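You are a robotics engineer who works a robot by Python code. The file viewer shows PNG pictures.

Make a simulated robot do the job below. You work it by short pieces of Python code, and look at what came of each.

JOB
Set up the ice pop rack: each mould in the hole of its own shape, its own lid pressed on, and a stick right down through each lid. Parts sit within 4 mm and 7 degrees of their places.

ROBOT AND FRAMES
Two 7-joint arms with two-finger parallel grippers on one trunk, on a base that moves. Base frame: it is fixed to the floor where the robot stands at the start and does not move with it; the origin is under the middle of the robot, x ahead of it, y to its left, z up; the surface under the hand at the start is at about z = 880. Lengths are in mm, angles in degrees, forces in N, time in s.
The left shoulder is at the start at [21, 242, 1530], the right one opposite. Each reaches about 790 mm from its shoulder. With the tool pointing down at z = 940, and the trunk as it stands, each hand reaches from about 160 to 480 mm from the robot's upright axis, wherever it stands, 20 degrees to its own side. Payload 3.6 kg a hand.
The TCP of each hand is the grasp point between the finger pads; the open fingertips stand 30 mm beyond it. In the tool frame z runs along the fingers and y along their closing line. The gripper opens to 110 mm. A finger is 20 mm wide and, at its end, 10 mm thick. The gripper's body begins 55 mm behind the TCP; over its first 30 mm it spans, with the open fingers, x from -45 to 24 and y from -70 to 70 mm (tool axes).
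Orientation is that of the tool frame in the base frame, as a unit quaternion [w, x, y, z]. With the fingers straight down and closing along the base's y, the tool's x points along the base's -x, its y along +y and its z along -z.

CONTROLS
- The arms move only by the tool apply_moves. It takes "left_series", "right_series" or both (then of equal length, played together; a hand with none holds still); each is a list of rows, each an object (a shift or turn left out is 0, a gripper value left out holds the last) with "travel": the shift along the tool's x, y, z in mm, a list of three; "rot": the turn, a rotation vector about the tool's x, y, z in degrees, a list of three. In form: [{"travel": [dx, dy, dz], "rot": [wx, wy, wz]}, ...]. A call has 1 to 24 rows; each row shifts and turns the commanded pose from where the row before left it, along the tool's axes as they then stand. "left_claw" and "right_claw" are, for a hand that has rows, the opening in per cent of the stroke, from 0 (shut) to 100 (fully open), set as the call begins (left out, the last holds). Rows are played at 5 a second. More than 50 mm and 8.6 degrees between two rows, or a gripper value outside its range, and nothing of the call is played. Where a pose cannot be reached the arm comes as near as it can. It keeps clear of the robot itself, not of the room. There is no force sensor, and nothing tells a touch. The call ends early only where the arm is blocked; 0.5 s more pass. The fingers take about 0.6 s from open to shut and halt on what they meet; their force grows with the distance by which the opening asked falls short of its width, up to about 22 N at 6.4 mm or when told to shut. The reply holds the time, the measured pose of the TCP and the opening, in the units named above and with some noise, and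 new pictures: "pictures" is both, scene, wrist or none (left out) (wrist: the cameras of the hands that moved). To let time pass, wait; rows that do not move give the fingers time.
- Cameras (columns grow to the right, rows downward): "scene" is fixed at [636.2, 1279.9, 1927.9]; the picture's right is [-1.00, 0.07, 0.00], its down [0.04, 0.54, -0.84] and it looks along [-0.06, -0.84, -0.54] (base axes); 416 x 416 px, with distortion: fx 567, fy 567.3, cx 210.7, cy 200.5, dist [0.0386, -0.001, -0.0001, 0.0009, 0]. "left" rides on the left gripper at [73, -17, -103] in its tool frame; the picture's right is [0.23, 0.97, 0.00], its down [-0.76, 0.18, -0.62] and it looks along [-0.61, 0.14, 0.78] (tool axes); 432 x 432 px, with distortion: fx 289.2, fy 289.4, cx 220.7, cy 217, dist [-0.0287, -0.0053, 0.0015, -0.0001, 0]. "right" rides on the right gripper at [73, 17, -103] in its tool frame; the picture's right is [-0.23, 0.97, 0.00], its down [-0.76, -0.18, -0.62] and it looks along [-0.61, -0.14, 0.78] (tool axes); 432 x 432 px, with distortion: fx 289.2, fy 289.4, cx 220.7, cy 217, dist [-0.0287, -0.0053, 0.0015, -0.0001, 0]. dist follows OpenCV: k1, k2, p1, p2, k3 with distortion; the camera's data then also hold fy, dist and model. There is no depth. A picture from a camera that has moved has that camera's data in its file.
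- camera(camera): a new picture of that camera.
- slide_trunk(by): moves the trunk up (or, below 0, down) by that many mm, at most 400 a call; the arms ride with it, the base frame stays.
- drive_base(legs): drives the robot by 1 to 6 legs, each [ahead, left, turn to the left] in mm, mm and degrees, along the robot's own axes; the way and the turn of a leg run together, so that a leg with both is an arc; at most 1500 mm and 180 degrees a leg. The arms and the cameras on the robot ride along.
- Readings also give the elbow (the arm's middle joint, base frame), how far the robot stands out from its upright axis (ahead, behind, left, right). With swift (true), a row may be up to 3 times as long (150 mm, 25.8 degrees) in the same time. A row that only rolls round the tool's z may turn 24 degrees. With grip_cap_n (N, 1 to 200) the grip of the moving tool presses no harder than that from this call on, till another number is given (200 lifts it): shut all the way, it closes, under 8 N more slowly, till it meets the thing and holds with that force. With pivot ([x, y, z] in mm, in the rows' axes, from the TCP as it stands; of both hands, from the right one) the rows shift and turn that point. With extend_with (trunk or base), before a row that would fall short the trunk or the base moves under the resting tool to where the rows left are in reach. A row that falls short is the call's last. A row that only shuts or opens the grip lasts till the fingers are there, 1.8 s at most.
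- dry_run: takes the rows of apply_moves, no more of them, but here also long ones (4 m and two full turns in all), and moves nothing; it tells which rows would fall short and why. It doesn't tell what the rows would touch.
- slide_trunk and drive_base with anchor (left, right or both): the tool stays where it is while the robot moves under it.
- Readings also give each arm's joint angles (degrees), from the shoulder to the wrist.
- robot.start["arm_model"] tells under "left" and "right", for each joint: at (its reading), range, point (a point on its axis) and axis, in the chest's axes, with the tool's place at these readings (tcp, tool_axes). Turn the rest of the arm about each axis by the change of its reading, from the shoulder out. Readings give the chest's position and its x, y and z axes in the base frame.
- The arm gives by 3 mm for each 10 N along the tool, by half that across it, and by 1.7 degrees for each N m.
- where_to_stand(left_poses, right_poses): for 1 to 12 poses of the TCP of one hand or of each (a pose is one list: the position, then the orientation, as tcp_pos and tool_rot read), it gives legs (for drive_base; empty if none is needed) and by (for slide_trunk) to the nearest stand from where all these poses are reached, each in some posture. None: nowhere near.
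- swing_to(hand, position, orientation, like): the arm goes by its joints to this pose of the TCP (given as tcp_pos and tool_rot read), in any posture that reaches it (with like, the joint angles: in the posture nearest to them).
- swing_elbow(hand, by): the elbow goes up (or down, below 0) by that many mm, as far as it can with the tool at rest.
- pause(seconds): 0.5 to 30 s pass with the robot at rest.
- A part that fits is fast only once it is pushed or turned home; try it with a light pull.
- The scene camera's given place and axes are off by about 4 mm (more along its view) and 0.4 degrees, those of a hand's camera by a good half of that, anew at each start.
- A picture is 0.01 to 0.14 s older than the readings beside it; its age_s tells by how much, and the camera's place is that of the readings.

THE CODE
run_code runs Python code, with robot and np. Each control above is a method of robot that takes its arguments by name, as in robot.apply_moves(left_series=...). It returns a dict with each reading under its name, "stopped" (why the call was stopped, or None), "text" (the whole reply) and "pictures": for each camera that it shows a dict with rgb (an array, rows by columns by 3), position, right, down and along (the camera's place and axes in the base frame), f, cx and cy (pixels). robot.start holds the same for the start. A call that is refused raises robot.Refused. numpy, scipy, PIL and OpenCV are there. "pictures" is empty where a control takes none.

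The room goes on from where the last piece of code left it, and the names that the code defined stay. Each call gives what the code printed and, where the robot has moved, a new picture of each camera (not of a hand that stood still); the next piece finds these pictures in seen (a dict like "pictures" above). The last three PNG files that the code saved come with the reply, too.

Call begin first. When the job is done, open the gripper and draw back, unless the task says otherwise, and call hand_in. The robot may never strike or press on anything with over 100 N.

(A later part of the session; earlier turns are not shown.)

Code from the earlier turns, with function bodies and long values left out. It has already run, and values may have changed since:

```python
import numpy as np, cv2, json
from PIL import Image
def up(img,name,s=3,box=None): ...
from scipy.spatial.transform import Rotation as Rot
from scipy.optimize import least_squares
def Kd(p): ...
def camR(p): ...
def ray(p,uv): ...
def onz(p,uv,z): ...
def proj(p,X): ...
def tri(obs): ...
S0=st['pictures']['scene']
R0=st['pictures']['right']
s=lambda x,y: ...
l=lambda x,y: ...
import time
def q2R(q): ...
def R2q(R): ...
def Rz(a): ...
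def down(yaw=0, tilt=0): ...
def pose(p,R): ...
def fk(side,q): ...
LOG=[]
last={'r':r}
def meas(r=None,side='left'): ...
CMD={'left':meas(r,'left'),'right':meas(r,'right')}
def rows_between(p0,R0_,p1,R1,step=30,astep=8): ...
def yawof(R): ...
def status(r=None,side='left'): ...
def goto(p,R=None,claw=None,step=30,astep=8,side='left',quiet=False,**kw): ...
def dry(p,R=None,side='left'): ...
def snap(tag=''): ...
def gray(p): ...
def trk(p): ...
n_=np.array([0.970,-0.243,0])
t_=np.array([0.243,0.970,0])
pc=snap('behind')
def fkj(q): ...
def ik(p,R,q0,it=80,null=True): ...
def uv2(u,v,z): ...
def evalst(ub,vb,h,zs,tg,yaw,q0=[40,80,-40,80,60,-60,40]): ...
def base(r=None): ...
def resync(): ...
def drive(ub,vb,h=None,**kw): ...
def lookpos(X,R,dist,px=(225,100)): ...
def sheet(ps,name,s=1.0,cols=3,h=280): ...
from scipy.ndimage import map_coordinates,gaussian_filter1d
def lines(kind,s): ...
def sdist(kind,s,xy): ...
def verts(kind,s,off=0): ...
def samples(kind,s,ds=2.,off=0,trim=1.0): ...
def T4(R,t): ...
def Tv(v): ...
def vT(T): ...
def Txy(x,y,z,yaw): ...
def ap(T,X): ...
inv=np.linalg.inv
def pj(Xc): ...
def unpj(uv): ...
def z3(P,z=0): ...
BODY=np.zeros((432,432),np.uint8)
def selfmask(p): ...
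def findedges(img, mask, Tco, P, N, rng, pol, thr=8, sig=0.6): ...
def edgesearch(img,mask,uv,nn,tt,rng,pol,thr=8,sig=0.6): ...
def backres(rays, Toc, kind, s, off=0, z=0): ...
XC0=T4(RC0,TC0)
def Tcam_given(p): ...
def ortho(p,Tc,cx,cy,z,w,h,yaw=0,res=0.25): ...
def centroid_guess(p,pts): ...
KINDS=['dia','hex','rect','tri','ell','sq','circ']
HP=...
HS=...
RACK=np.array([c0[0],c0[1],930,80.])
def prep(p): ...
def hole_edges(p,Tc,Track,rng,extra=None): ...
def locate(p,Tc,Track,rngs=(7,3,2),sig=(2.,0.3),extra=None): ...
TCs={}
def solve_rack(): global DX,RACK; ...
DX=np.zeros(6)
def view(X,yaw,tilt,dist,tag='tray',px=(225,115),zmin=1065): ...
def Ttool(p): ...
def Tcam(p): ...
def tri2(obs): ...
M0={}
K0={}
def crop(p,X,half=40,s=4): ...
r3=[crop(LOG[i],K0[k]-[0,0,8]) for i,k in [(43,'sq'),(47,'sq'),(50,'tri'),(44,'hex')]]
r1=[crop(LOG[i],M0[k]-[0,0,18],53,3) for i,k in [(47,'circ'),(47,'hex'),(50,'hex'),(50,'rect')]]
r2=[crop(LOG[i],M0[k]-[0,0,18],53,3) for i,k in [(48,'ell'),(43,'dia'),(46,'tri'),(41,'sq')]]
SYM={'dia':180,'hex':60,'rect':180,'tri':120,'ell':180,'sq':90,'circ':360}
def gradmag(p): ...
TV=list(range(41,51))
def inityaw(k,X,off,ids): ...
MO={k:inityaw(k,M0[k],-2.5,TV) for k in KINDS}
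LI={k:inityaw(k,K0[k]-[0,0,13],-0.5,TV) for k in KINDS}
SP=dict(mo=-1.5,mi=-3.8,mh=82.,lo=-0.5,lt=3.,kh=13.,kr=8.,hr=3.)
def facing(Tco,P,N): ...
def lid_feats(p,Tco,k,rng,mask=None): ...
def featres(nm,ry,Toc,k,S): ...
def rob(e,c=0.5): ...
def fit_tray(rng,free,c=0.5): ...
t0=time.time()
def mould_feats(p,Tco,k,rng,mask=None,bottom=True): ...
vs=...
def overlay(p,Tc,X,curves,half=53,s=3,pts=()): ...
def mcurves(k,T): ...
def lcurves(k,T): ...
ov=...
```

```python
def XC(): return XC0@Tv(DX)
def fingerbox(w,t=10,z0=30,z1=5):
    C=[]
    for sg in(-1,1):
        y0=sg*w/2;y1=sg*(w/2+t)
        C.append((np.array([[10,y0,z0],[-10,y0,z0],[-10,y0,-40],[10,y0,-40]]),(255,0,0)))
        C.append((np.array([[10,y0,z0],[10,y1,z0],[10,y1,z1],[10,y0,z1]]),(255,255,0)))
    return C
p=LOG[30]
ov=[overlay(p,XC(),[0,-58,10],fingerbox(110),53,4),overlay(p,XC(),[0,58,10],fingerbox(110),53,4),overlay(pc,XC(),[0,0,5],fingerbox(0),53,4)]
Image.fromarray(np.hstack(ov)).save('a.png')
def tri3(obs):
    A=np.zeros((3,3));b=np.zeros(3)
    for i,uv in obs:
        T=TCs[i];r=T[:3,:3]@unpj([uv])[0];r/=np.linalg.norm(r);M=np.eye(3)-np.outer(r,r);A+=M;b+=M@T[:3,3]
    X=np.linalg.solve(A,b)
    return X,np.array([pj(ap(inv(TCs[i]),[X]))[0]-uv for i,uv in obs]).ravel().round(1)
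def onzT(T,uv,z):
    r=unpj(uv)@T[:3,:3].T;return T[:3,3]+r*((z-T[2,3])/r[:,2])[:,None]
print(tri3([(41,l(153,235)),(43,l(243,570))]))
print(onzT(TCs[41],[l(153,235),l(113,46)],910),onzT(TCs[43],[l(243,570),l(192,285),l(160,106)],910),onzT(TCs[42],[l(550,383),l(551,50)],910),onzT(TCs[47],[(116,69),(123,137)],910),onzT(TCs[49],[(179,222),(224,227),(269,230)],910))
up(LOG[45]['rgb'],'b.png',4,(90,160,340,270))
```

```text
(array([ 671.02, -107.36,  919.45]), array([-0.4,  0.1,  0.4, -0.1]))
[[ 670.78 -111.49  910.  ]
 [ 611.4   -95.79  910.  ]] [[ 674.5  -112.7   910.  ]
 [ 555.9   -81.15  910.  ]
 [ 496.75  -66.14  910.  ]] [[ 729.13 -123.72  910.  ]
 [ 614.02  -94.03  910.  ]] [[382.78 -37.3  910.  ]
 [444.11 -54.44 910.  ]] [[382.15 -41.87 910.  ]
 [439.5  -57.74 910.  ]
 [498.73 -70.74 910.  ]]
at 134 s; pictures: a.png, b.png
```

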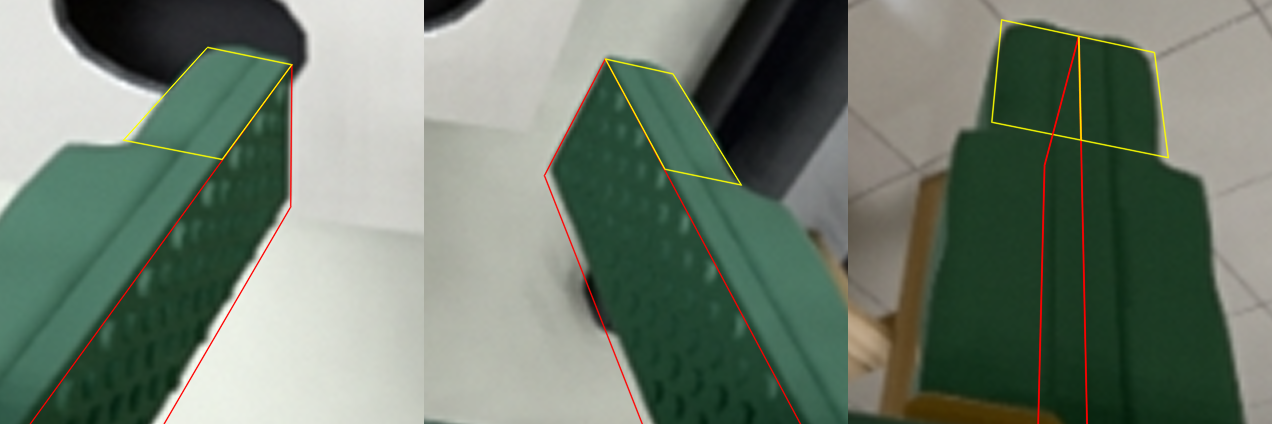

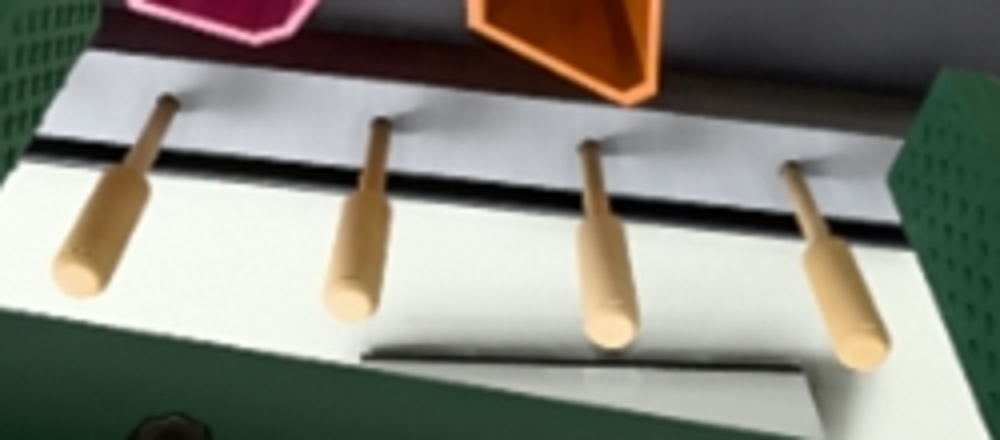

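```python
SP['kr']=8.7
ST={j:np.array([382+57.9*j,-38.3-14.15*j,1000.]) for j in range(7)}
def Thole(k,z=0): return Txy(*RACK)@Txy(HP[k][0],HP[k][1],z,HP[k][2])
W={'m':{k:Txy(*MO[k]) for k in KINDS},'l':{k:Txy(*LI[k]) for k in KINDS},'s':{j:Txy(*ST[j],0) for j in ST}}
def cloud(c,k):
    if c=='m': return np.vstack([z3(samples(k,HS[k],2,0.7-2.5*h/83,0.01)[0],-h) for h in np.arange(0,84,4)])
    if c=='l': return np.vstack([z3(samples(k,HS[k],2,2.3,0.01)[0],0)]+[z3(samples('circ',[9.],2)[0],h) for h in (0,5,10,14)])
    if c=='s': return np.vstack([z3(samples('circ',[6.5 if h<45 else 3.],2)[0],-h) for h in np.arange(0,90,4)])
def obstacles(skip=()):
    P=[ap(T,cloud(c,k)) for c in W for k,T in W[c].items() if (c,k) not in skip]
    d=ST[6]-ST[0];d/=np.linalg.norm(d);e=np.cross([0,0,1],d)
    P.append(np.array([ST[0]*[1,1,0]+d*a+e*b+[0,0,918] for a in np.arange(-32,392,4) for b in (-13,0,13)]))
    return np.vstack(P)
def gboxes(w):
    B=[((-45,-70,-85),(24,70,-55)),((-55,-78,-200),(95,78,-85))]
    for s in(-1,1):
        a,b=sorted([s*w/2,s*(w/2+10)]);B.append(((-10,a,5),(10,b,30)))
        a,b=sorted([s*w/2,s*(w/2+19)]);B.append(((-11,a,-55),(11,b,5)))
    return np.array(B,float)
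def clearance(T,w,P):
    Q=ap(inv(T),P);Q=Q[(np.abs(Q[:,:2])<130).all(1)];best=99
    if len(Q)==0: return best
    for lo,hi in gboxes(w):
        lo=lo.copy();lo[2]=-300   # swept upward
        best=min(best,np.linalg.norm(np.maximum(np.maximum(lo-Q,Q-hi),0),axis=1).min())
    return best
def support(k,off,ang):
    V=verts(k,HS[k],off);d=V@[np.cos(np.radians(ang)),np.sin(np.radians(ang))];return d.min(),d.max()
GPH={'circ':np.arange(0,360,10),'hex':np.arange(0,360,60),'rect':[90,270],'sq':[0,90,180,270],'ell':[90,270],'dia':[56,124,236,304],'tri':np.arange(0,360,60)}
def mgrasp(k,phi):
    lo,hi=support(k,0.5,phi);c=(lo+hi)/2
    return T4(down(phi-90),[c*np.cos(np.radians(phi)),c*np.sin(np.radians(phi)),5.]),hi-lo
def wrap(a,c=-75): return (a-c+180)%360-180+c
def plan_m(k,top=4):
    P=obstacles([('m',k)]);out=[]
    for phi in GPH[k]:
        G,w=mgrasp(k,phi);T1=W['m'][k]@G;y1=wrap(yawof(T1[:3,:3]));c1=clearance(T1,w+16,P)
        for n in np.arange(0,360,SYM[k] if k!='circ' else 30):
            T2=Thole(k,38)@Txy(0,0,0,n)@G;y2=wrap(yawof(T2[:3,:3]));c2=clearance(T2,w+16,P)
            sc=min(c1,12)+min(c2,12)-(max(0,abs(y1+60)-60)+max(0,abs(y2+60)-60))*0.15-abs(y1-y2)*0.005
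            out.append((round(sc,1),int(phi),int(n),round(y1),round(y2),round(c1,1),round(c2,1),round(w,1)))
    out.sort(reverse=True);return out[:top]
for k in KINDS:
    print(k,(W['m'][k][:3,3]@n_).round(),(W['m'][k][:3,3]@t_).round(),[tuple(float(x) for x in o) for o in plan_m(k,3)])
```

```text
dia 529.0 123.0 [(21.3, 56.0, 180.0, -26.0, -134.0, 21.2, 99.0, 34.3), (18.2, 304.0, 0.0, -138.0, -66.0, 9.2, 99.0, 34.3), (16.8, 56.0, 0.0, -26.0, 46.0, 21.2, 99.0, 34.3)]
hex 424.0 132.0 [(23.9, 0.0, 300.0, -41.0, -70.0, 14.3, 99.0, 38.4), (23.8, 0.0, 0.0, -41.0, -10.0, 14.3, 99.0, 38.4), (22.1, 0.0, 240.0, -41.0, -130.0, 14.3, 99.0, 38.4)]
rect 352.0 182.0 [(23.6, 270.0, 0.0, -12.0, -100.0, 16.0, 99.0, 27.3), (12.7, 90.0, 180.0, -192.0, -100.0, 16.0, 99.0, 27.3), (11.5, 270.0, 180.0, -12.0, 80.0, 16.0, 99.0, 27.3)]
tri 603.0 122.0 [(23.7, 300.0, 240.0, -36.0, -100.0, 23.3, 99.0, 41.2), (20.7, 300.0, 0.0, -36.0, 20.0, 23.3, 99.0, 41.2), (20.0, 0.0, 240.0, 24.0, -40.0, 11.9, 99.0, 41.2)]
ell 357.0 324.0 [(23.6, 270.0, 0.0, -23.0, -100.0, 62.8, 99.0, 30.6), (11.5, 270.0, 180.0, -23.0, 80.0, 62.8, 99.0, 30.6), (11.1, 90.0, 180.0, -203.0, -100.0, 62.8, 99.0, 30.6)]
sq 738.0 224.0 [(23.9, 0.0, 270.0, -84.0, -100.0, 53.1, 99.0, 36.4), (23.6, 0.0, 0.0, -84.0, -10.0, 53.1, 99.0, 36.4), (23.0, 90.0, 270.0, 6.0, -10.0, 55.7, 99.0, 36.4)]
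circ 360.0 106.0 [(24.0, 60.0, 270.0, -30.0, -40.0, 14.9, 61.3, 39.2), (24.0, 50.0, 270.0, -40.0, -50.0, 13.0, 63.2, 39.2), (23.9, 330.0, 300.0, -120.0, -100.0, 12.7, 66.7, 39.2)]
at 134 s; pictures: none, as the robot has not moved
```

```python
PLAN={'hex':(0,300),'dia':(56,180),'rect':(270,0),'tri':(300,240),'ell':(270,0),'sq':(0,270),'circ':(60,270)}
def claw_of(w): return float(np.clip(w/110*100,0,100))
def hullmask(Xc,dil=2):
    m=np.zeros((432,432),np.uint8);Xc=Xc[Xc[:,2]>8];uv=pj(Xc);uv=uv[uv[:,0]>-900]
    if len(uv)>2: cv2.fillConvexPoly(m,cv2.convexHull(np.round(uv).astype(np.int32)),1)
    return cv2.dilate(m,np.ones((2*dil+1,2*dil+1),np.uint8)) if dil else m
def boxpts(lo,hi,nz=6): return np.array([[x,y,z] for x in(lo[0],hi[0]) for y in(lo[1],hi[1]) for z in np.linspace(lo[2],hi[2],nz)])
def fmask(w,dil=2):
    m=BODY.copy()
    for lo,hi in gboxes(w)[2:]:
        lo=lo.copy();hi=hi.copy();lo[0]=-10;hi[0]=10;m|=hullmask(ap(inv(XC()),boxpts(lo,hi)),dil)
    return m
def prep(p):
    if 'g' not in p: p['g']=gray(p).astype(float);p['mask']=fmask(p['grip']);p['f3']=p['rgb'].astype(float)
    return p
def track(p,Tco,c,k,sig,rngs=(6,3,2),mask=None,feats=None):
    # refine object->camera ; sig: prior sigmas in the object's own axes
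    sig=np.array(sig,float);v=np.zeros(6);fn=feats or {'m':mould_feats,'l':lid_feats}[c]
    for rng in rngs:
        F=fn(p,Tco@Tv(v),k,rng,mask)
        def f(v):
            Toc=inv(Tco@Tv(v));return np.concatenate([rob(featres(nm,ry,Toc,k,SP),max(0.5,rng/4)) for nm,ry,_ in F]+[v/sig])
        o=least_squares(f,v);v=o.x
    sd=np.sqrt(np.diag(np.linalg.pinv(o.jac.T@o.jac)))
    return Tco@Tv(v),dict(v=v,sd=sd,rms=np.sqrt(np.mean(o.fun[:-6]**2))*0.6,n={nm:len(r) for nm,r,_ in F},F=F)
def search_xy(p,Tco,c,k,R=5,mask=None):
    # coarse xy search on the rim / plate outline
    prep(p);off=(SP['mo']+SP['mi'])/2 if c=='m' else SP['lo'];best=(-1e9,);mk=p['mask'] if mask is None else mask
    img=cv2.GaussianBlur(p['f3'].sum(2)/2 if c=='m' else p['f3'].min(2),(0,0),0.8)
    P,N=samples(k,HS[k],2,off)
    for dx in np.arange(-R,R+.1,0.7):
        for dy in np.arange(-R,R+.1,0.7):
            S=[pj(ap(Tco,z3(P+N*o+[dx,dy]))) for o in ((0,2.2,-2.2) if c=='m' else (-1,1))]
            I=[map_coordinates(img,[u[:,1],u[:,0]],order=1,mode='nearest') for u in S]
            ok=map_coordinates(mk,[S[0][:,1],S[0][:,0]],order=0,cval=1)==0
            s=np.clip(I[0]-np.maximum(I[1],I[2]) if c=='m' else I[0]-I[1],-20,60)[ok].sum()
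            if s>best[0]: best=(s,dx,dy)
    return Tco@Txy(best[1],best[2],0,0)
def rel(dT_base_p,dR=None,side='left',step=10,claw=None,quiet=True,**kw):
    # shift the true aim by a base-frame vector, keeping the nominal CMD
    p0,R0_=CMD[side];goto(p0+dT_base_p,(np.eye(3) if dR is None else dR)@R0_,step=step,quiet=quiet,claw=claw,**kw);CMD[side]=(p0,R0_)
def gotoT(T,**kw): return goto(T[:3,3],T[:3,:3],**kw)
def upT(T,dz): T=T.copy();T[2,3]+=dz;return T
def err6(Twant,Tis): return np.r_[Twant[:3,3]-Tis[:3,3],np.degrees(Rot.from_matrix(Twant[:3,:3]@Tis[:3,:3].T).as_rotvec())]
def fix(e,**kw): rel(e[:3],Rot.from_rotvec(np.radians(e[3:])).as_matrix(),**kw)
def show(p,items,name='a.png',half=80,s=4,X=None):
    # items: list of (class,kind,Tco)
    cs=[]
    for c,k,T in items: cs+={'m':mcurves,'l':lcurves,'h':lambda k,T:[(ap(T,z3(verts(k,HS[k]))),(0,255,0))],'s':lambda k,T:scurves(T)}[c](k,T)
    X=items[0][2][:3,3] if X is None else X
    im=np.hstack([overlay(p,np.eye(4),X,[],half,s),overlay(p,np.eye(4),X,cs,half,s)])
    if name: Image.fromarray(im).save(name)
    return im
def see_standing(c,k,R=4):
    p=snap(c+k);Tc=Tcam(p);T0=inv(Tc)@W[c][k]
    if R: T0=search_xy(p,T0,c,k,R)
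    Tco,i=track(p,T0,c,k,[3,3,1,0.2,0.2,0.01 if k=='circ' else 3],(3,2,2))
    Tw=Tc@Tco;print(' seen',c,k,Tw[:3,3],'yaw %.1f'%np.degrees(np.arctan2(Tw[1,0],Tw[0,0])),'shift',err6(Tw,W[c][k]),'rms %.2f'%i['rms'],i['n'])
    return p,Tco,Tw
def level(T): return Txy(*T[:3,3],np.degrees(np.arctan2(T[1,0],T[0,0])))
k='hex';G,w=mgrasp(k,PLAN[k][0]);Tg=W['m'][k]@G
gotoT(upT(Tg,110),claw=claw_of(w+20));gotoT(upT(Tg,50))
p,Tco,Tw=see_standing('m',k);print(err6(upT(level(Tw)@G,50),Ttool(p)))
show(p,[('m',k,Tco)]);
```

```text
t137.2 pos [ 442.8   24.1 1083.7] yaw -41.2 err [-0.11 -0.8  -0.79] [ 0.07 -0.15 -0.23] grip 58.1 q [62.4, 118.1, -86.7, 115.6, 113.3, -74.1, 69.3] elb [411.4, 282.3, 1405.0] 
t138.1 pos [ 441.8   25.8 1024.4] yaw -41.0 err [-1.11  0.9  -0.09] [ 0.07 -0.15  0.02] grip 58.1 q [62.0, 112.7, -95.8, 112.1, 105.2, -63.3, 68.1] elb [421.7, 260.9, 1381.5] 
numpy/_core/fromnumeric.py:3860: RuntimeWarning: Mean of empty slice.
  return _methods._mean(a, axis=axis, dtype=dtype,
numpy/_core/_methods.py:144: RuntimeWarning: invalid value encountered in scalar divide
  ret = ret.dtype.type(ret / rcount)
 seen m hex [441.7   28.08 969.49] yaw 49.0 shift [-1.22  3.18  0.    0.   -0.   -0.  ] rms nan {}
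[-1.11  0.93 -0.08  0.04  0.16 -0.07]
at 139 s; pictures: scene, left, a.png
```

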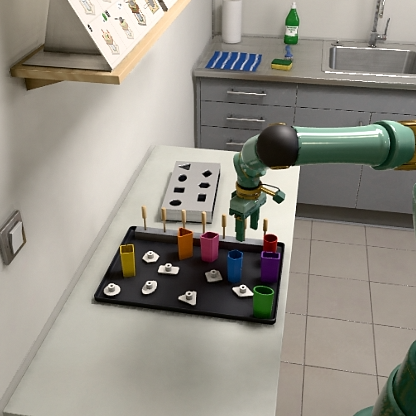

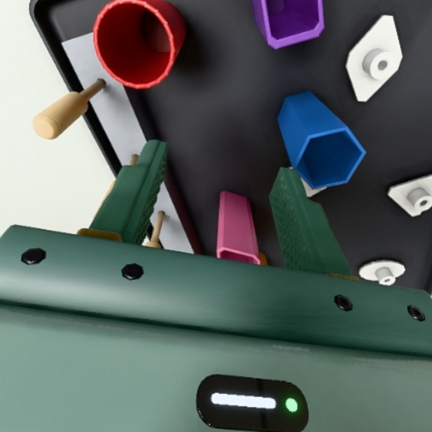

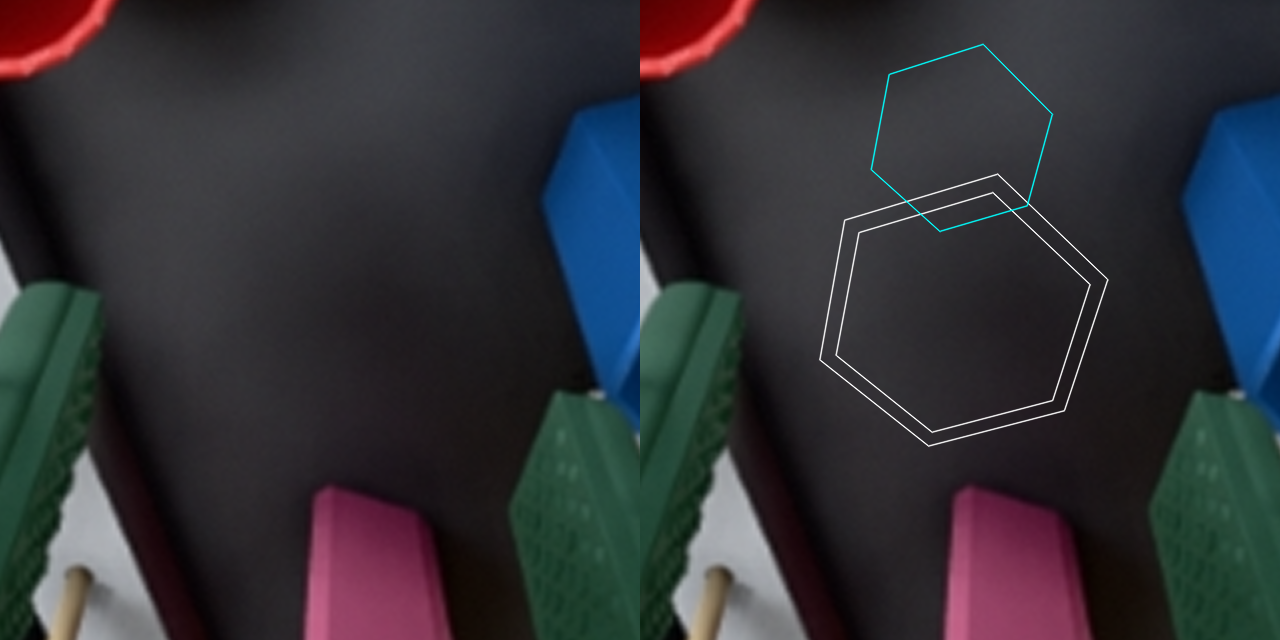

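```python
print(onzT(Tcam(p),[(331,158)],969.5))
gotoT(upT(Tg,130),claw=100)
pA=view(uv2(470,190,940),-27,-12,290)
pB=view(uv2(470,190,940),-110,-5,290)
def drawall(p,name,s=2.5,Tc=None):
    Tc=Tcam(p) if Tc is None else Tc;im=cv2.resize(p['rgb'][:290],None,fx=s,fy=s,interpolation=cv2.INTER_CUBIC);cs=[]
    for k,T in W['m'].items(): cs+=mcurves(k,T)[:1]
    for k,T in W['l'].items(): cs+=lcurves(k,T)[:1]
    for k,T in W['s'].items(): cs+=[(ap(T,z3(verts('circ',[6.]))),(255,0,255))]
    for k in KINDS: cs+=[(ap(Thole(k),z3(verts(k,HS[k]))),(0,255,0))]
    for C,col in cs:
        q=pj(ap(inv(Tc),C))
        if q.min()>-900: cv2.polylines(im,[np.round(((q+.5)*s-.5)*16).astype(np.int32)],True,col,1,cv2.LINE_AA,4)
    Image.fromarray(im).save(name)
drawall(pA,'a.png');drawall(pB,'b.png')
sc=robot.camera(camera='scene')['pictures']['scene']
Image.fromarray(np.hstack([cv2.resize(x['rgb'][150:335,85:295],None,fx=3,fy=3,interpolation=cv2.INTER_CUBIC) for x in (S0,sc)])).save('c.png')
```

```text
[[477.96  84.43 969.5 ]]
t139.7 pos [ 443.8   25.5 1105.9] yaw -40.9 err [0.89 0.6  1.41] [-0.08 -0.21  0.13] grip 109.5 q [62.2, 119.9, -82.7, 116.2, 117.1, -78.2, 69.9] elb [408.4, 288.3, 1412.5] 
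t140.7 pos [ 513.5   52.8 1113. ] yaw -27.0 err [-0.23 -1.37  1.57] [ 0.19 -0.   -0.  ] grip 109.5 q [59.1, 116.1, -82.6, 91.9, 139.2, -91.3, 64.0] elb [416.5, 268.1, 1402.0] 
t143.8 pos [ 495.6   74.6 1112.5] yaw -110.3 err [ 0.72 -1.73  0.2 ] [ 0.4  -0.16 -0.3 ] grip 109.5 q [76.4, 124.0, -90.8, 109.2, 118.8, -93.3, -4.6] elb [401.5, 322.0, 1378.9]
at 144 s; pictures: scene, left, a.png, b.png, c.png
```

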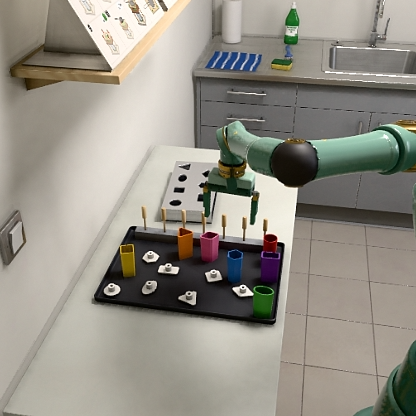

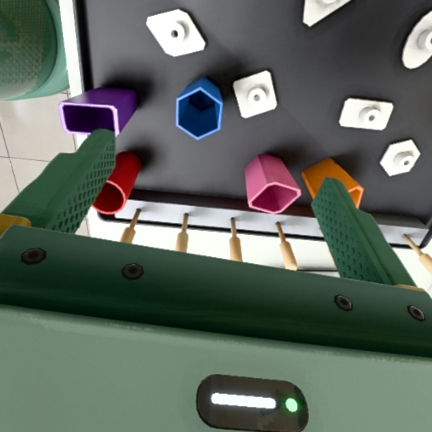

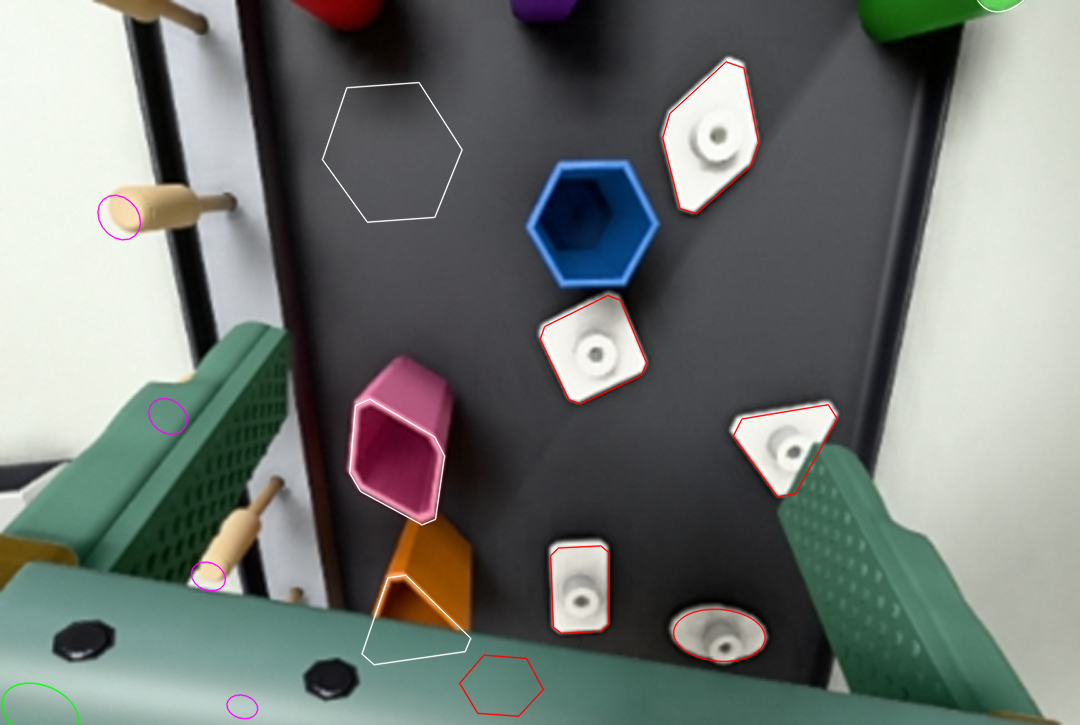

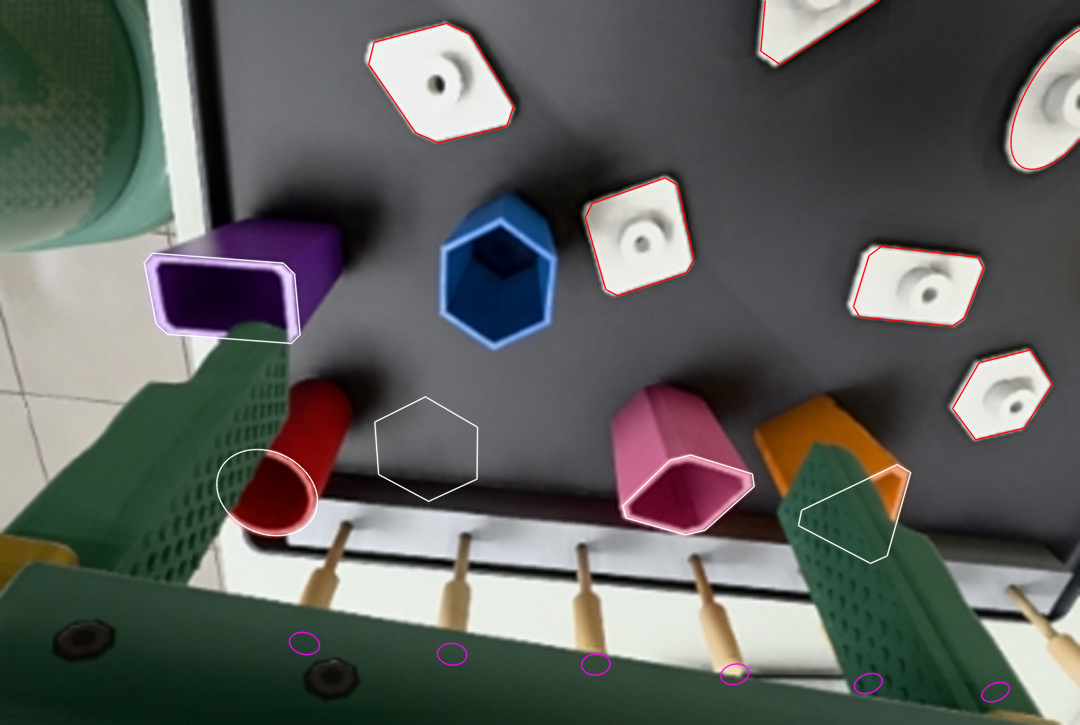

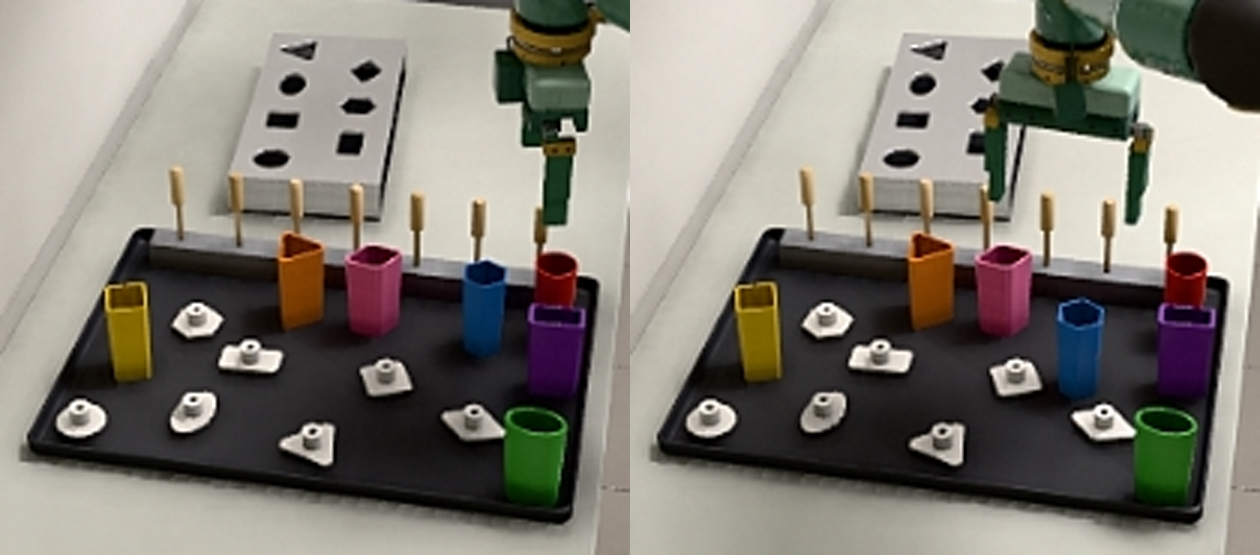

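```python
def see_standing(c,k,R=4,p=None,nmin=30):
    p=p or snap(c+k);Tc=Tcam(p);T0=inv(Tc)@W[c][k]
    if R: T0=search_xy(p,T0,c,k,R)
    Tco,i=track(p,T0,c,k,[3,3,1,0.2,0.2,0.01 if k=='circ' else 3],(3,2,2))
    Tw=Tc@Tco;print(' seen',c,k,Tw[:3,3],'yaw %.1f'%np.degrees(np.arctan2(Tw[1,0],Tw[0,0])),'shift',err6(Tw,W[c][k]),'rms %.2f'%i['rms'],i['n'])
    if not(sum(i['n'].values())>=nmin and i['rms']<0.55):
        show(p,[(c,k,Tco)]);raise RuntimeError('bad fit')
    return p,Tco,Tw
W['m']['hex']=Txy(478,84.4,969.5,49)
for q in (pA,pB):
    _,_,Tw=see_standing('m','hex',p=q)
W['m']['hex']=level(Tw);W['m']['hex'][2,3]=969.5
print(plan_m('hex',3))
k='hex';G,w=mgrasp(k,PLAN[k][0]);Tg=W['m'][k]@G
gotoT(upT(Tg,110),claw=claw_of(w+20));gotoT(upT(Tg,50))
p,Tco,Tw=see_standing('m',k);print(err6(upT(level(Tw)@G,50),Ttool(p)))
show(p,[('m',k,Tco)]);
```

```text
seen m hex [479.55  82.34 970.2 ] yaw 47.1 shift [ 1.55 -2.06  0.7   0.01 -0.01 -1.93] rms 0.13 {'mi': 54, 'mo': 66}
 seen m hex [480.03  82.56 969.53] yaw 47.2 shift [ 2.03 -1.84  0.03 -0.16 -0.09 -1.79] rms 0.15 {'mi': 54, 'mo': 66, 'mb': 18}
[(np.float64(23.9), 0, 300, -43, -70, np.float64(37.7), 99, np.float64(38.4)), (np.float64(23.8), 300, 0, -103, -70, np.float64(22.4), 99, np.float64(38.4)), (np.float64(23.8), 0, 0, -43, -10, np.float64(37.7), 99, np.float64(38.4))]
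t146.5 pos [ 480.2   83.1 1084.8] yaw -42.6 err [0.17 0.54 0.3 ] [ 0.21 -0.08  0.23] grip 58.3 q [70.1, 126.2, -94.8, 112.3, 115.0, -75.5, 55.8] elb [394.5, 329.2, 1402.2] 
t147.3 pos [ 480.8   83.3 1024.5] yaw -42.7 err [0.77 0.74 0.  ] [ 0.21 -0.08  0.08] grip 58.3 q [72.4, 121.1, -105.8, 108.8, 107.2, -65.1, 53.8] elb [406.9, 312.1, 1379.4] 
 seen m hex [479.41  83.23 969.01] yaw 47.1 shift [-0.62  0.66 -0.49 -0.27 -0.13 -0.06] rms 0.27 {'mi': 54, 'mo': 47, 'mb': 18}
[-0.51 -0.91 -1.03 -0.16  0.09 -0.13]
at 148 s; pictures: scene, left, a.png
```

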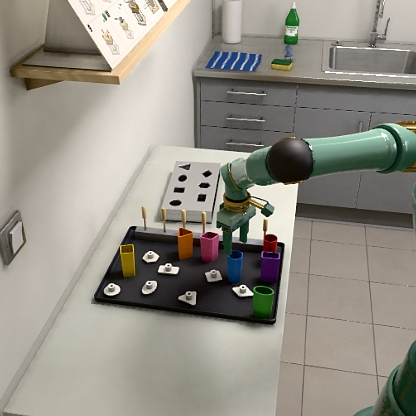

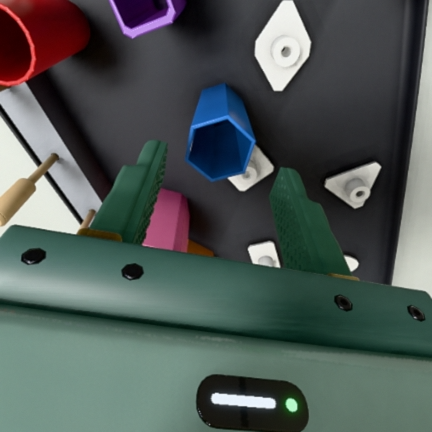

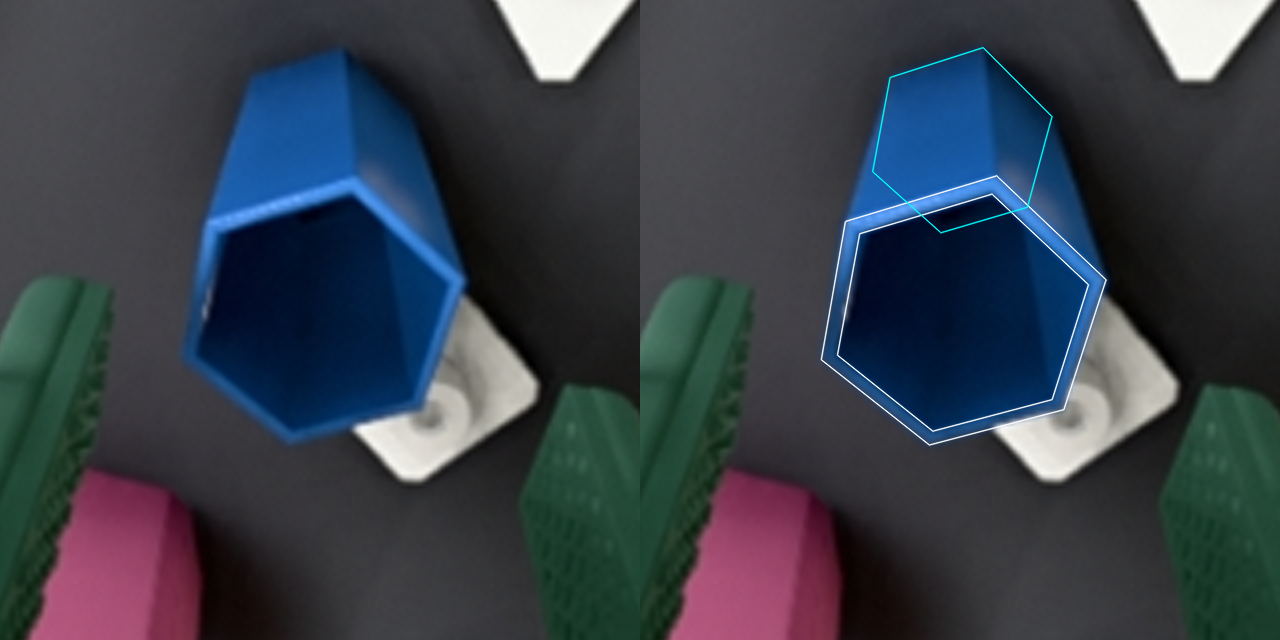

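```python
def mould_feats(p,Tco,k,rng,mask=None,bottom=True):
    prep(p);mask=p['mask'] if mask is None else mask;out=[]
    rim=p['f3'].sum(2)/2;sat=p['f3'].max(2)-p['f3'].min(2)
    P,N=samples(k,HS[k],2,SP['mi']);uv,ok,n=findedges(rim,mask,Tco,z3(P),z3(N),rng,1,4,0.4)
    if ok.sum()>4: out.append(('mi',unpj(uv[ok]),uv[ok]))
    P,N=samples(k,HS[k],2,SP['mo']);uv,ok,n=findedges(rim,mask,Tco,z3(P),z3(N),rng,-1,4,0.4)
    # bright background: use the colour edge
    q=pj(ap(Tco,z3(P+N*2.2)));q0=pj(ap(Tco,z3(P-N*1.1)));mc=lambda im,q:map_coordinates(im,[q[:,1],q[:,0]],order=1,mode='nearest')
    br=(mc(rim,q)>mc(rim,q0)-25)&(mc(sat,q)<0.5*mc(sat,q0))
    uv2_,ok2,_=findedges(p['f3'],mask,Tco,z3(P),z3(N),rng,0,10,0.4);uv[br]=uv2_[br];ok[br]=ok2[br]
    if ok.sum()>4: out.append(('mo',unpj(uv[ok]),uv[ok]))
    if bottom:
        P,N=samples(k,HS[k],2,SP['mb']);fc=facing(Tco,P,N)>0.05
        uv,ok,n=findedges(sat,mask,Tco,z3(P,-SP['mh']),z3(N),rng+1,-1,5);ok&=fc
        if ok.sum()>4: out.append(('mb',unpj(uv[ok]),uv[ok]))
    return out
def servo_pick(c,k,G,dz,tol=0.9,n=3,R=2):
    for it in range(n):
        p,Tco,Tw=see_standing(c,k,R);Tw=level(Tw)
        if k=='circ': Tw[:3,:3]=W[c][k][:3,:3]
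        e=err6(upT(Tw@G,dz),Ttool(p));print('  pick err',e)
        if np.abs(e[:2]).max()<tol and abs(e[2])<1.5*tol and abs(e[5])<1: break
        fix(e)
    return p,Tco
HELD={}
def see_held(p=None,rngs=(5,3,2),sig=(2,2,1.5,2,2,2)):
    p=p or snap('held');c,k=HELD['c'],HELD['k'];sig=np.array(sig,float)
    if k=='circ': sig[5]=0.01
    Tco,i=track(p,inv(XC())@HELD['T'],c,k,sig,rngs);T=XC()@Tco
    print(' held',k,'vs nominal',vT(inv(HELD['T0'])@T),'sd',i['sd'],'rms %.2f'%i['rms'],i['n'],'grip',p['grip'])
    if not(sum(i['n'].values())>=25 and i['rms']<0.6):
        show(p,[(c,k,Tco)]);raise RuntimeError('bad fit')
    HELD['T']=T;return p,Tco
def grip(w=0,**kw):
    r=robot.apply_moves(left_series=[{'travel':[0,0,0]}],left_claw=claw_of(w),**kw);last['r']=r;print(' grip',r['left_grip_width'],r['stopped'] or '')
fix(err6(upT(level(Tw)@G,50),Ttool(p)))
gotoT(Tg,step=15)
p,Tco=servo_pick('m',k,G,0)
grip(0,grip_cap_n=18)
HELD=dict(c='m',k=k,T=inv(G),T0=inv(G))
p1,T1=see_held()
gotoT(upT(Tg,25),step=10)
p2,T2=see_held();show(p2,[('m',k,T2)]);
```

```text
t149.6 pos [479.3  82.9 972.9] yaw -42.7 err [-0.73  0.34 -1.6 ] [ 0.21 -0.08  0.08] grip 58.3 q [75.9, 115.2, -117.0, 103.9, 101.4, -55.6, 52.8] elb [415.9, 289.6, 1361.2] 
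 seen m hex [478.64  83.93 968.  ] yaw 46.5 shift [-1.38  1.37 -1.5  -0.26 -0.16 -0.7 ] rms 0.30 {'mi': 54, 'mo': 61, 'mb': 18}
  pick err [-0.33 -0.04  0.27 -0.26  0.11 -0.75]
 grip 37.8 
 held hex vs nominal [-0.36  0.33 -0.75 -0.34  0.12 -0.45] sd [0.1  0.18 0.28 0.11 0.18 0.44] rms 0.31 {'mi': 33, 'mo': 36, 'mb': 18} grip 38.0
t152.7 pos [478.7  81.7 997.9] yaw -42.8 err [-1.33 -0.86 -1.6 ] [ 0.21 -0.08 -0.03] grip 38.0 q [74.0, 117.8, -111.4, 106.2, 103.9, -60.2, 53.4] elb [414.2, 295.5, 1367.2] 
 held hex vs nominal [-0.29  0.68 -0.16 -0.35  0.03 -0.15] sd [0.09 0.16 0.25 0.1  0.17 0.42] rms 0.27 {'mi': 33, 'mo': 33, 'mb': 18} grip 38.0
at 153 s; pictures: scene, left, a.png
```

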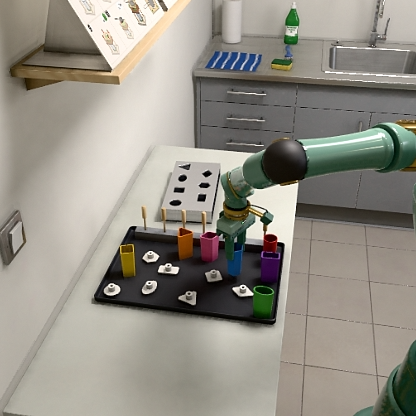

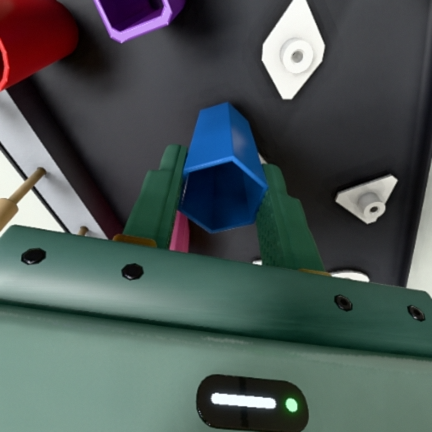

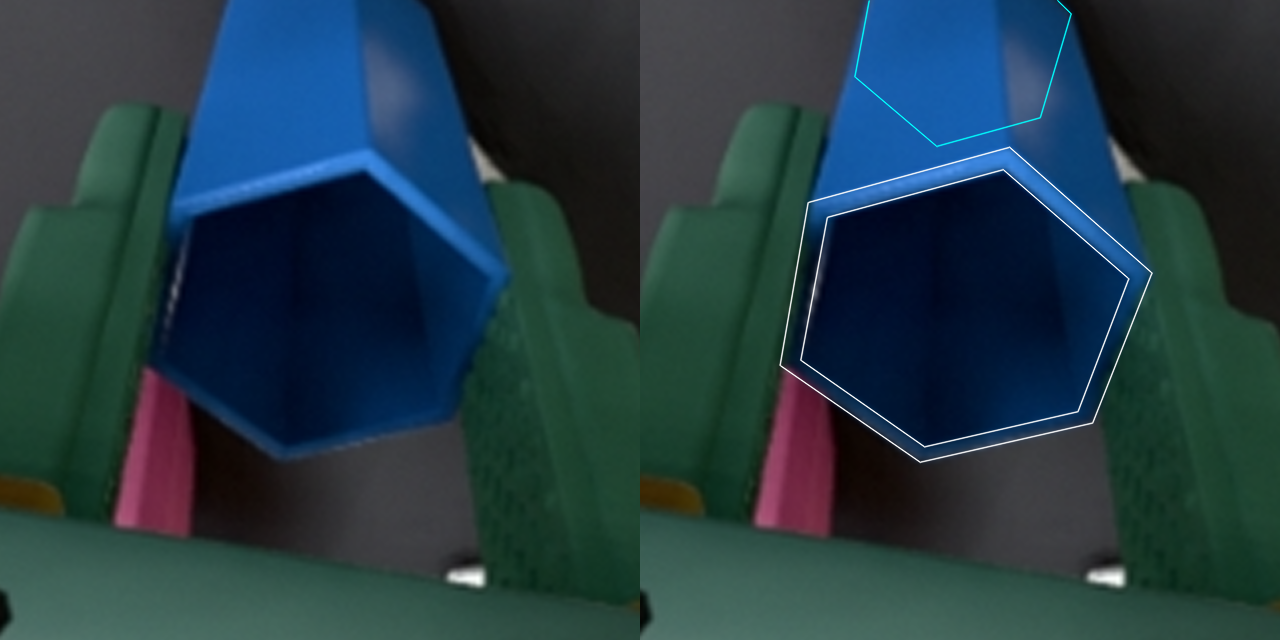

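```python
A=onz(R0,[l(232,360),l(760,333)],929);print(A)
for z in (880,883,886): print(z,onz(R0,[l(250,335),l(745,308)],z))
def lift(z,step=30):
    p0,R=CMD['left'];return goto([p0[0],p0[1],z],R,step=step,quiet=True)
def worldmask(p,Tc,skip=()):
    m=np.zeros((432,432),np.uint8);Ti=inv(Tc)
    for c in W:
        for k,T in W[c].items():
            if (c,k) in skip: continue
            Q=cloud(c,k)
            if c=='m' and k in PLACED: Q=Q[Q[:,2]>-42]
            m|=hullmask(ap(Ti@T,Q[::3]),3)
    return m
PLACED=set()
def heldmask(dil=3): return hullmask(ap(inv(XC())@HELD['T'],cloud(HELD['c'],HELD['k'])[::2]),dil) if HELD else np.zeros((432,432),np.uint8)
def see_rack(p,rngs=(6,3,2)):
    # returns rack->camera
    prep(p);Tc=Tcam(p);mk=p['mask']|heldmask()|worldmask(p,Tc);T0=inv(Tc)@Txy(*RACK);v=np.zeros(6);sig=np.array([3,3,1.0,0.12,0.12,0.5])
    ks=[k for k in KINDS if k not in PLACED];TH={k:Txy(HP[k][0],HP[k][1],0,HP[k][2]) for k in ks}
    for rng in rngs:
        E={}
        for k in ks:
            P,N=samples(k,HS[k],2.);uv,ok,n=findedges(p['g'],mk,T0@Tv(v)@TH[k],z3(P),z3(N),rng,1,12)
            if ok.sum()>3: E[k]=unpj(uv[ok])
        def f(v): return np.concatenate([rob(backres(E[k],inv(T0@Tv(v)@TH[k]),k,HS[k]),max(0.5,rng/4)) for k in E]+[v/sig])
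        o=least_squares(f,v);v=o.x
    rms=np.sqrt(np.mean(o.fun[:-6]**2))*0.6
    print(' rack',v,'rms %.2f'%rms,{k:len(e) for k,e in E.items()})
    if not(sum(len(e) for e in E.values())>=25 and rms<0.6): raise RuntimeError('rack fit')
    return T0@Tv(v)
def hole_target(k,Trk,dz):
    # pose of the mould (rim frame) with its foot dz above the rack top
    return Trk@Txy(HP[k][0],HP[k][1],SP['mh']+dz,HP[k][2]+PLAN[k][1])
def servo_hole(k,dz,tol=0.7,n=4):
    for it in range(n):
        p,Tco=see_held(rngs=(3,2));Tcr=see_rack(p);Tc=Tcam(p)
        Tm=Tc@Tco;Tw=hole_target(k,Tc@Tcr,dz);Tt=Tc@inv(XC())
        if k=='circ': Tw=Tw@Txy(0,0,0,vT(inv(Tw)@Tm)[5])
        foot=ap(Tm,[[0,0,-SP['mh']]])[0]-ap(Tw,[[0,0,-SP['mh']]])[0];e=err6(Tw@inv(Tm)@Tt,Tt);print('  foot off',foot,'move',e)
        if np.linalg.norm(foot[:2])<tol and abs(foot[2])<2 and np.abs(e[3:]).max()<0.9: break
        if np.abs(e[:3]).max()>9: raise RuntimeError('large')
        fix(e)
    return p,Tco,Tcr
lift(1120);del W['m'][k]
drive(-15,-150)
Tp=hole_target(k,Txy(*RACK),25)@inv(HELD['T'])
gotoT(upT(Tp,1120-Tp[2,3]));gotoT(Tp)
p,Tco,Tcr=servo_hole(k,25,1.0)
show(p,[('m',k,Tco)]+[('h',kk,Tcr@Txy(HP[kk][0],HP[kk][1],0,HP[kk][2])) for kk in KINDS],half=110,s=3,X=ap(Tco,[[0,0,-70]])[0]);
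```

```text
[[ 465.51 -486.63  929.  ]
 [ 519.2  -186.11  929.  ]]
880 [[ 468.76 -494.55  880.  ]
 [ 523.4  -184.58  880.  ]]
883 [[ 467.86 -492.99  883.  ]
 [ 522.13 -185.12  883.  ]]
886 [[ 466.96 -491.43  886.  ]
 [ 520.86 -185.66  886.  ]]
base [ -14.5 -152.   -92.8] tcp [549.3, -299.8, 1116.2] 
t160.1 pos [ 538.3 -349.2 1118.8] yaw -70.0 err [ 0.53 -2.37 -1.2 ] [-0.05  0.12 -0.2 ] grip 38.0 q [71.0, 120.7, -85.5, 111.1, 120.8, -87.1, 38.2] elb [475.0, -81.0, 1390.5] 
t161.3 pos [ 536.8 -347.4 1041.3] yaw -69.8 err [-0.97 -0.57 -0.81] [ 0.04  0.06 -0.04] grip 37.7 q [72.6, 115.3, -99.9, 107.9, 109.7, -71.9, 34.7] elb [487.1, -101.0, 1372.2] 
 held hex vs nominal [-0.38  0.28 -0.85 -0.15 -0.06 -0.28] sd [0.12 0.19 0.27 0.12 0.19 0.48] rms 0.34 {'mi': 30, 'mo': 35, 'mb': 18} grip 37.7
 rack [ 0.66  0.11  0.01 -0.03  0.07  0.06] rms 0.18 {'hex': 25, 'rect': 53, 'tri': 22, 'sq': 64, 'circ': 38}
  foot off [-0.23 -1.62 -1.27] move [ 0.21  2.03  1.27 -0.26 -0.02  0.23]
 held hex vs nominal [-0.34  0.25 -0.91 -0.15 -0.03 -0.28] sd [0.12 0.19 0.27 0.12 0.19 0.48] rms 0.34 {'mi': 31, 'mo': 35, 'mb': 18} grip 37.7
 rack [ 0.15  0.02 -0.27 -0.    0.07  0.01] rms 0.18 {'hex': 24, 'rect': 54, 'tri': 22, 'sq': 64, 'circ': 40}
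  foot off [ 0.27 -0.13 -0.09] move [-0.44  0.54  0.1  -0.26 -0.11  0.23]
at 163 s; pictures: scene, right, left, a.png
```

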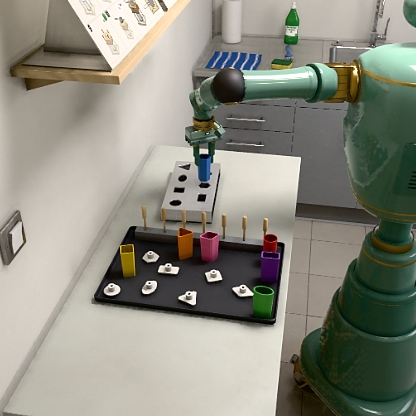

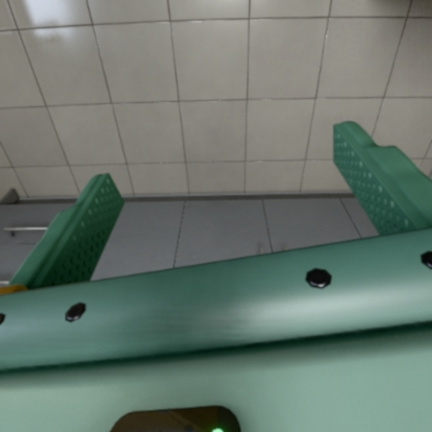

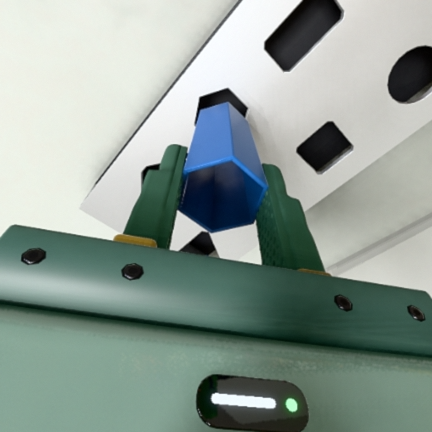

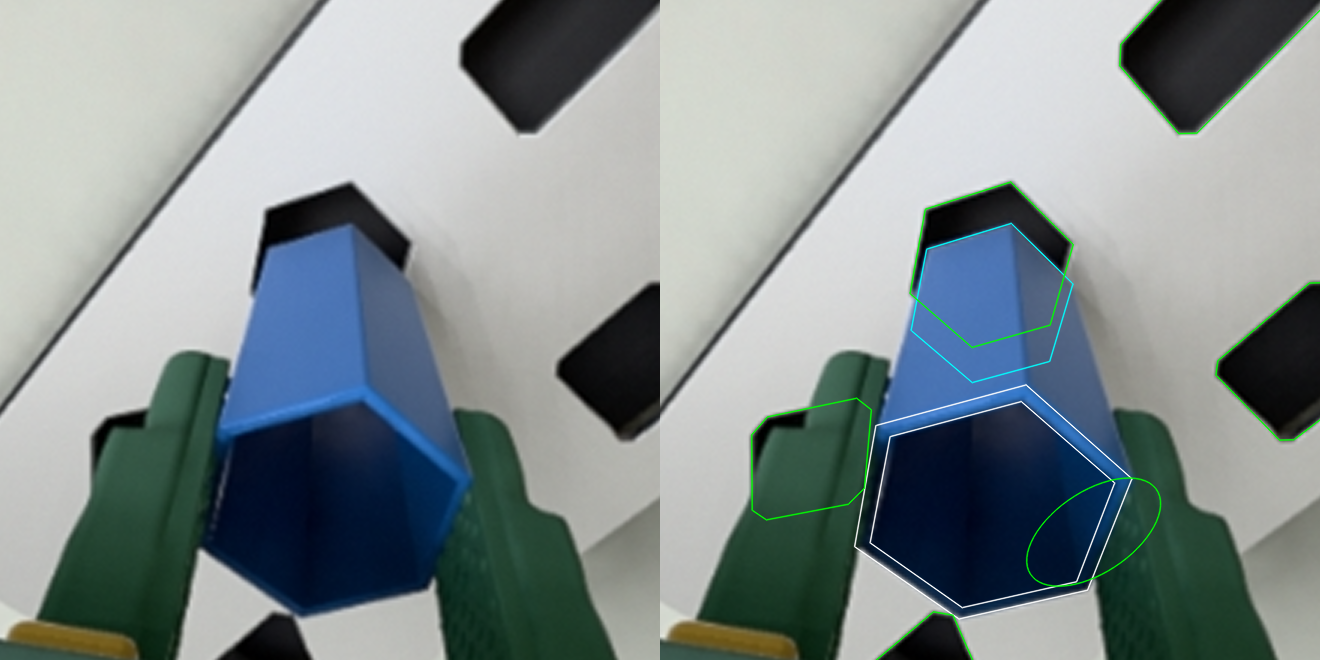

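```python
def dz_(d,step=8,quiet=True):
    p0,R=CMD['left'];return goto(p0+[0,0,d],R,step=step,quiet=quiet)
def report_hole(k):
    p,Tco=see_held(rngs=(3,2));Tcr=see_rack(p)
    rel_=inv(hole_target(k,Tcr,0))@Tco;foot=ap(rel_,[[0,0,-SP['mh']]])[0]+[0,0,SP['mh']]
    print('  foot',foot,'rot',vT(rel_)[3:],'tcp z',p['tcp'][2],'cmd',CMD['left'][0][2]);return p,Tco,Tcr,foot
dz_(-20);p,Tco,Tcr=servo_hole(k,5,0.7)
dz_(-13,5);o=report_hole(k)
dz_(-28,7);o=report_hole(k)
show(o[0],[('m',k,o[1])]+[('h',kk,o[2]@Txy(HP[kk][0],HP[kk][1],0,HP[kk][2])) for kk in KINDS],half=110,s=3,X=ap(Tco,[[0,0,-50]])[0]);
```

```text
held hex vs nominal [-0.18  0.67 -0.33 -0.27  0.08 -0.39] sd [0.12 0.19 0.28 0.11 0.18 0.49] rms 0.35 {'mi': 32, 'mo': 35, 'mb': 18} grip 37.7
 rack [ 0.   -1.07  0.76 -0.02  0.02 -0.03] rms 0.15 {'rect': 54, 'tri': 9, 'ell': 7, 'sq': 64, 'circ': 29}
  foot off [0.46 0.06 0.77] move [-0.59  0.15 -0.76 -0.13 -0.08  0.32]
 held hex vs nominal [-0.15  0.63 -0.38 -0.46  0.21 -0.34] sd [0.12 0.18 0.28 0.11 0.18 0.48] rms 0.35 {'mi': 32, 'mo': 35, 'mb': 18} grip 37.7
 rack [-0.14 -0.09  0.41 -0.    0.02  0.09] rms 0.15 {'rect': 54, 'ell': 15, 'sq': 64, 'circ': 23}
  foot [ 1.   -0.59 -5.89] rot [-0.03  0.2  -0.29] tcp z 1011.6 cmd 1009.1087431001317
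 held hex vs nominal [-0.17  0.31 -1.05 -0.09 -0.29 -0.23] sd [0.19 0.62 0.98 0.93 0.58 0.55] rms 0.31 {'mi': 21, 'mo': 35} grip 37.7
 rack [-0.35 -0.38  0.27  0.01  0.01  0.01] rms 0.21 {'rect': 56, 'ell': 9, 'sq': 64}
  foot [  1.06   0.06 -35.02] rot [ 0.28 -0.03 -0.12] tcp z 983.5 cmd 981.1087431001317
at 168 s; pictures: scene, left, a.png
```

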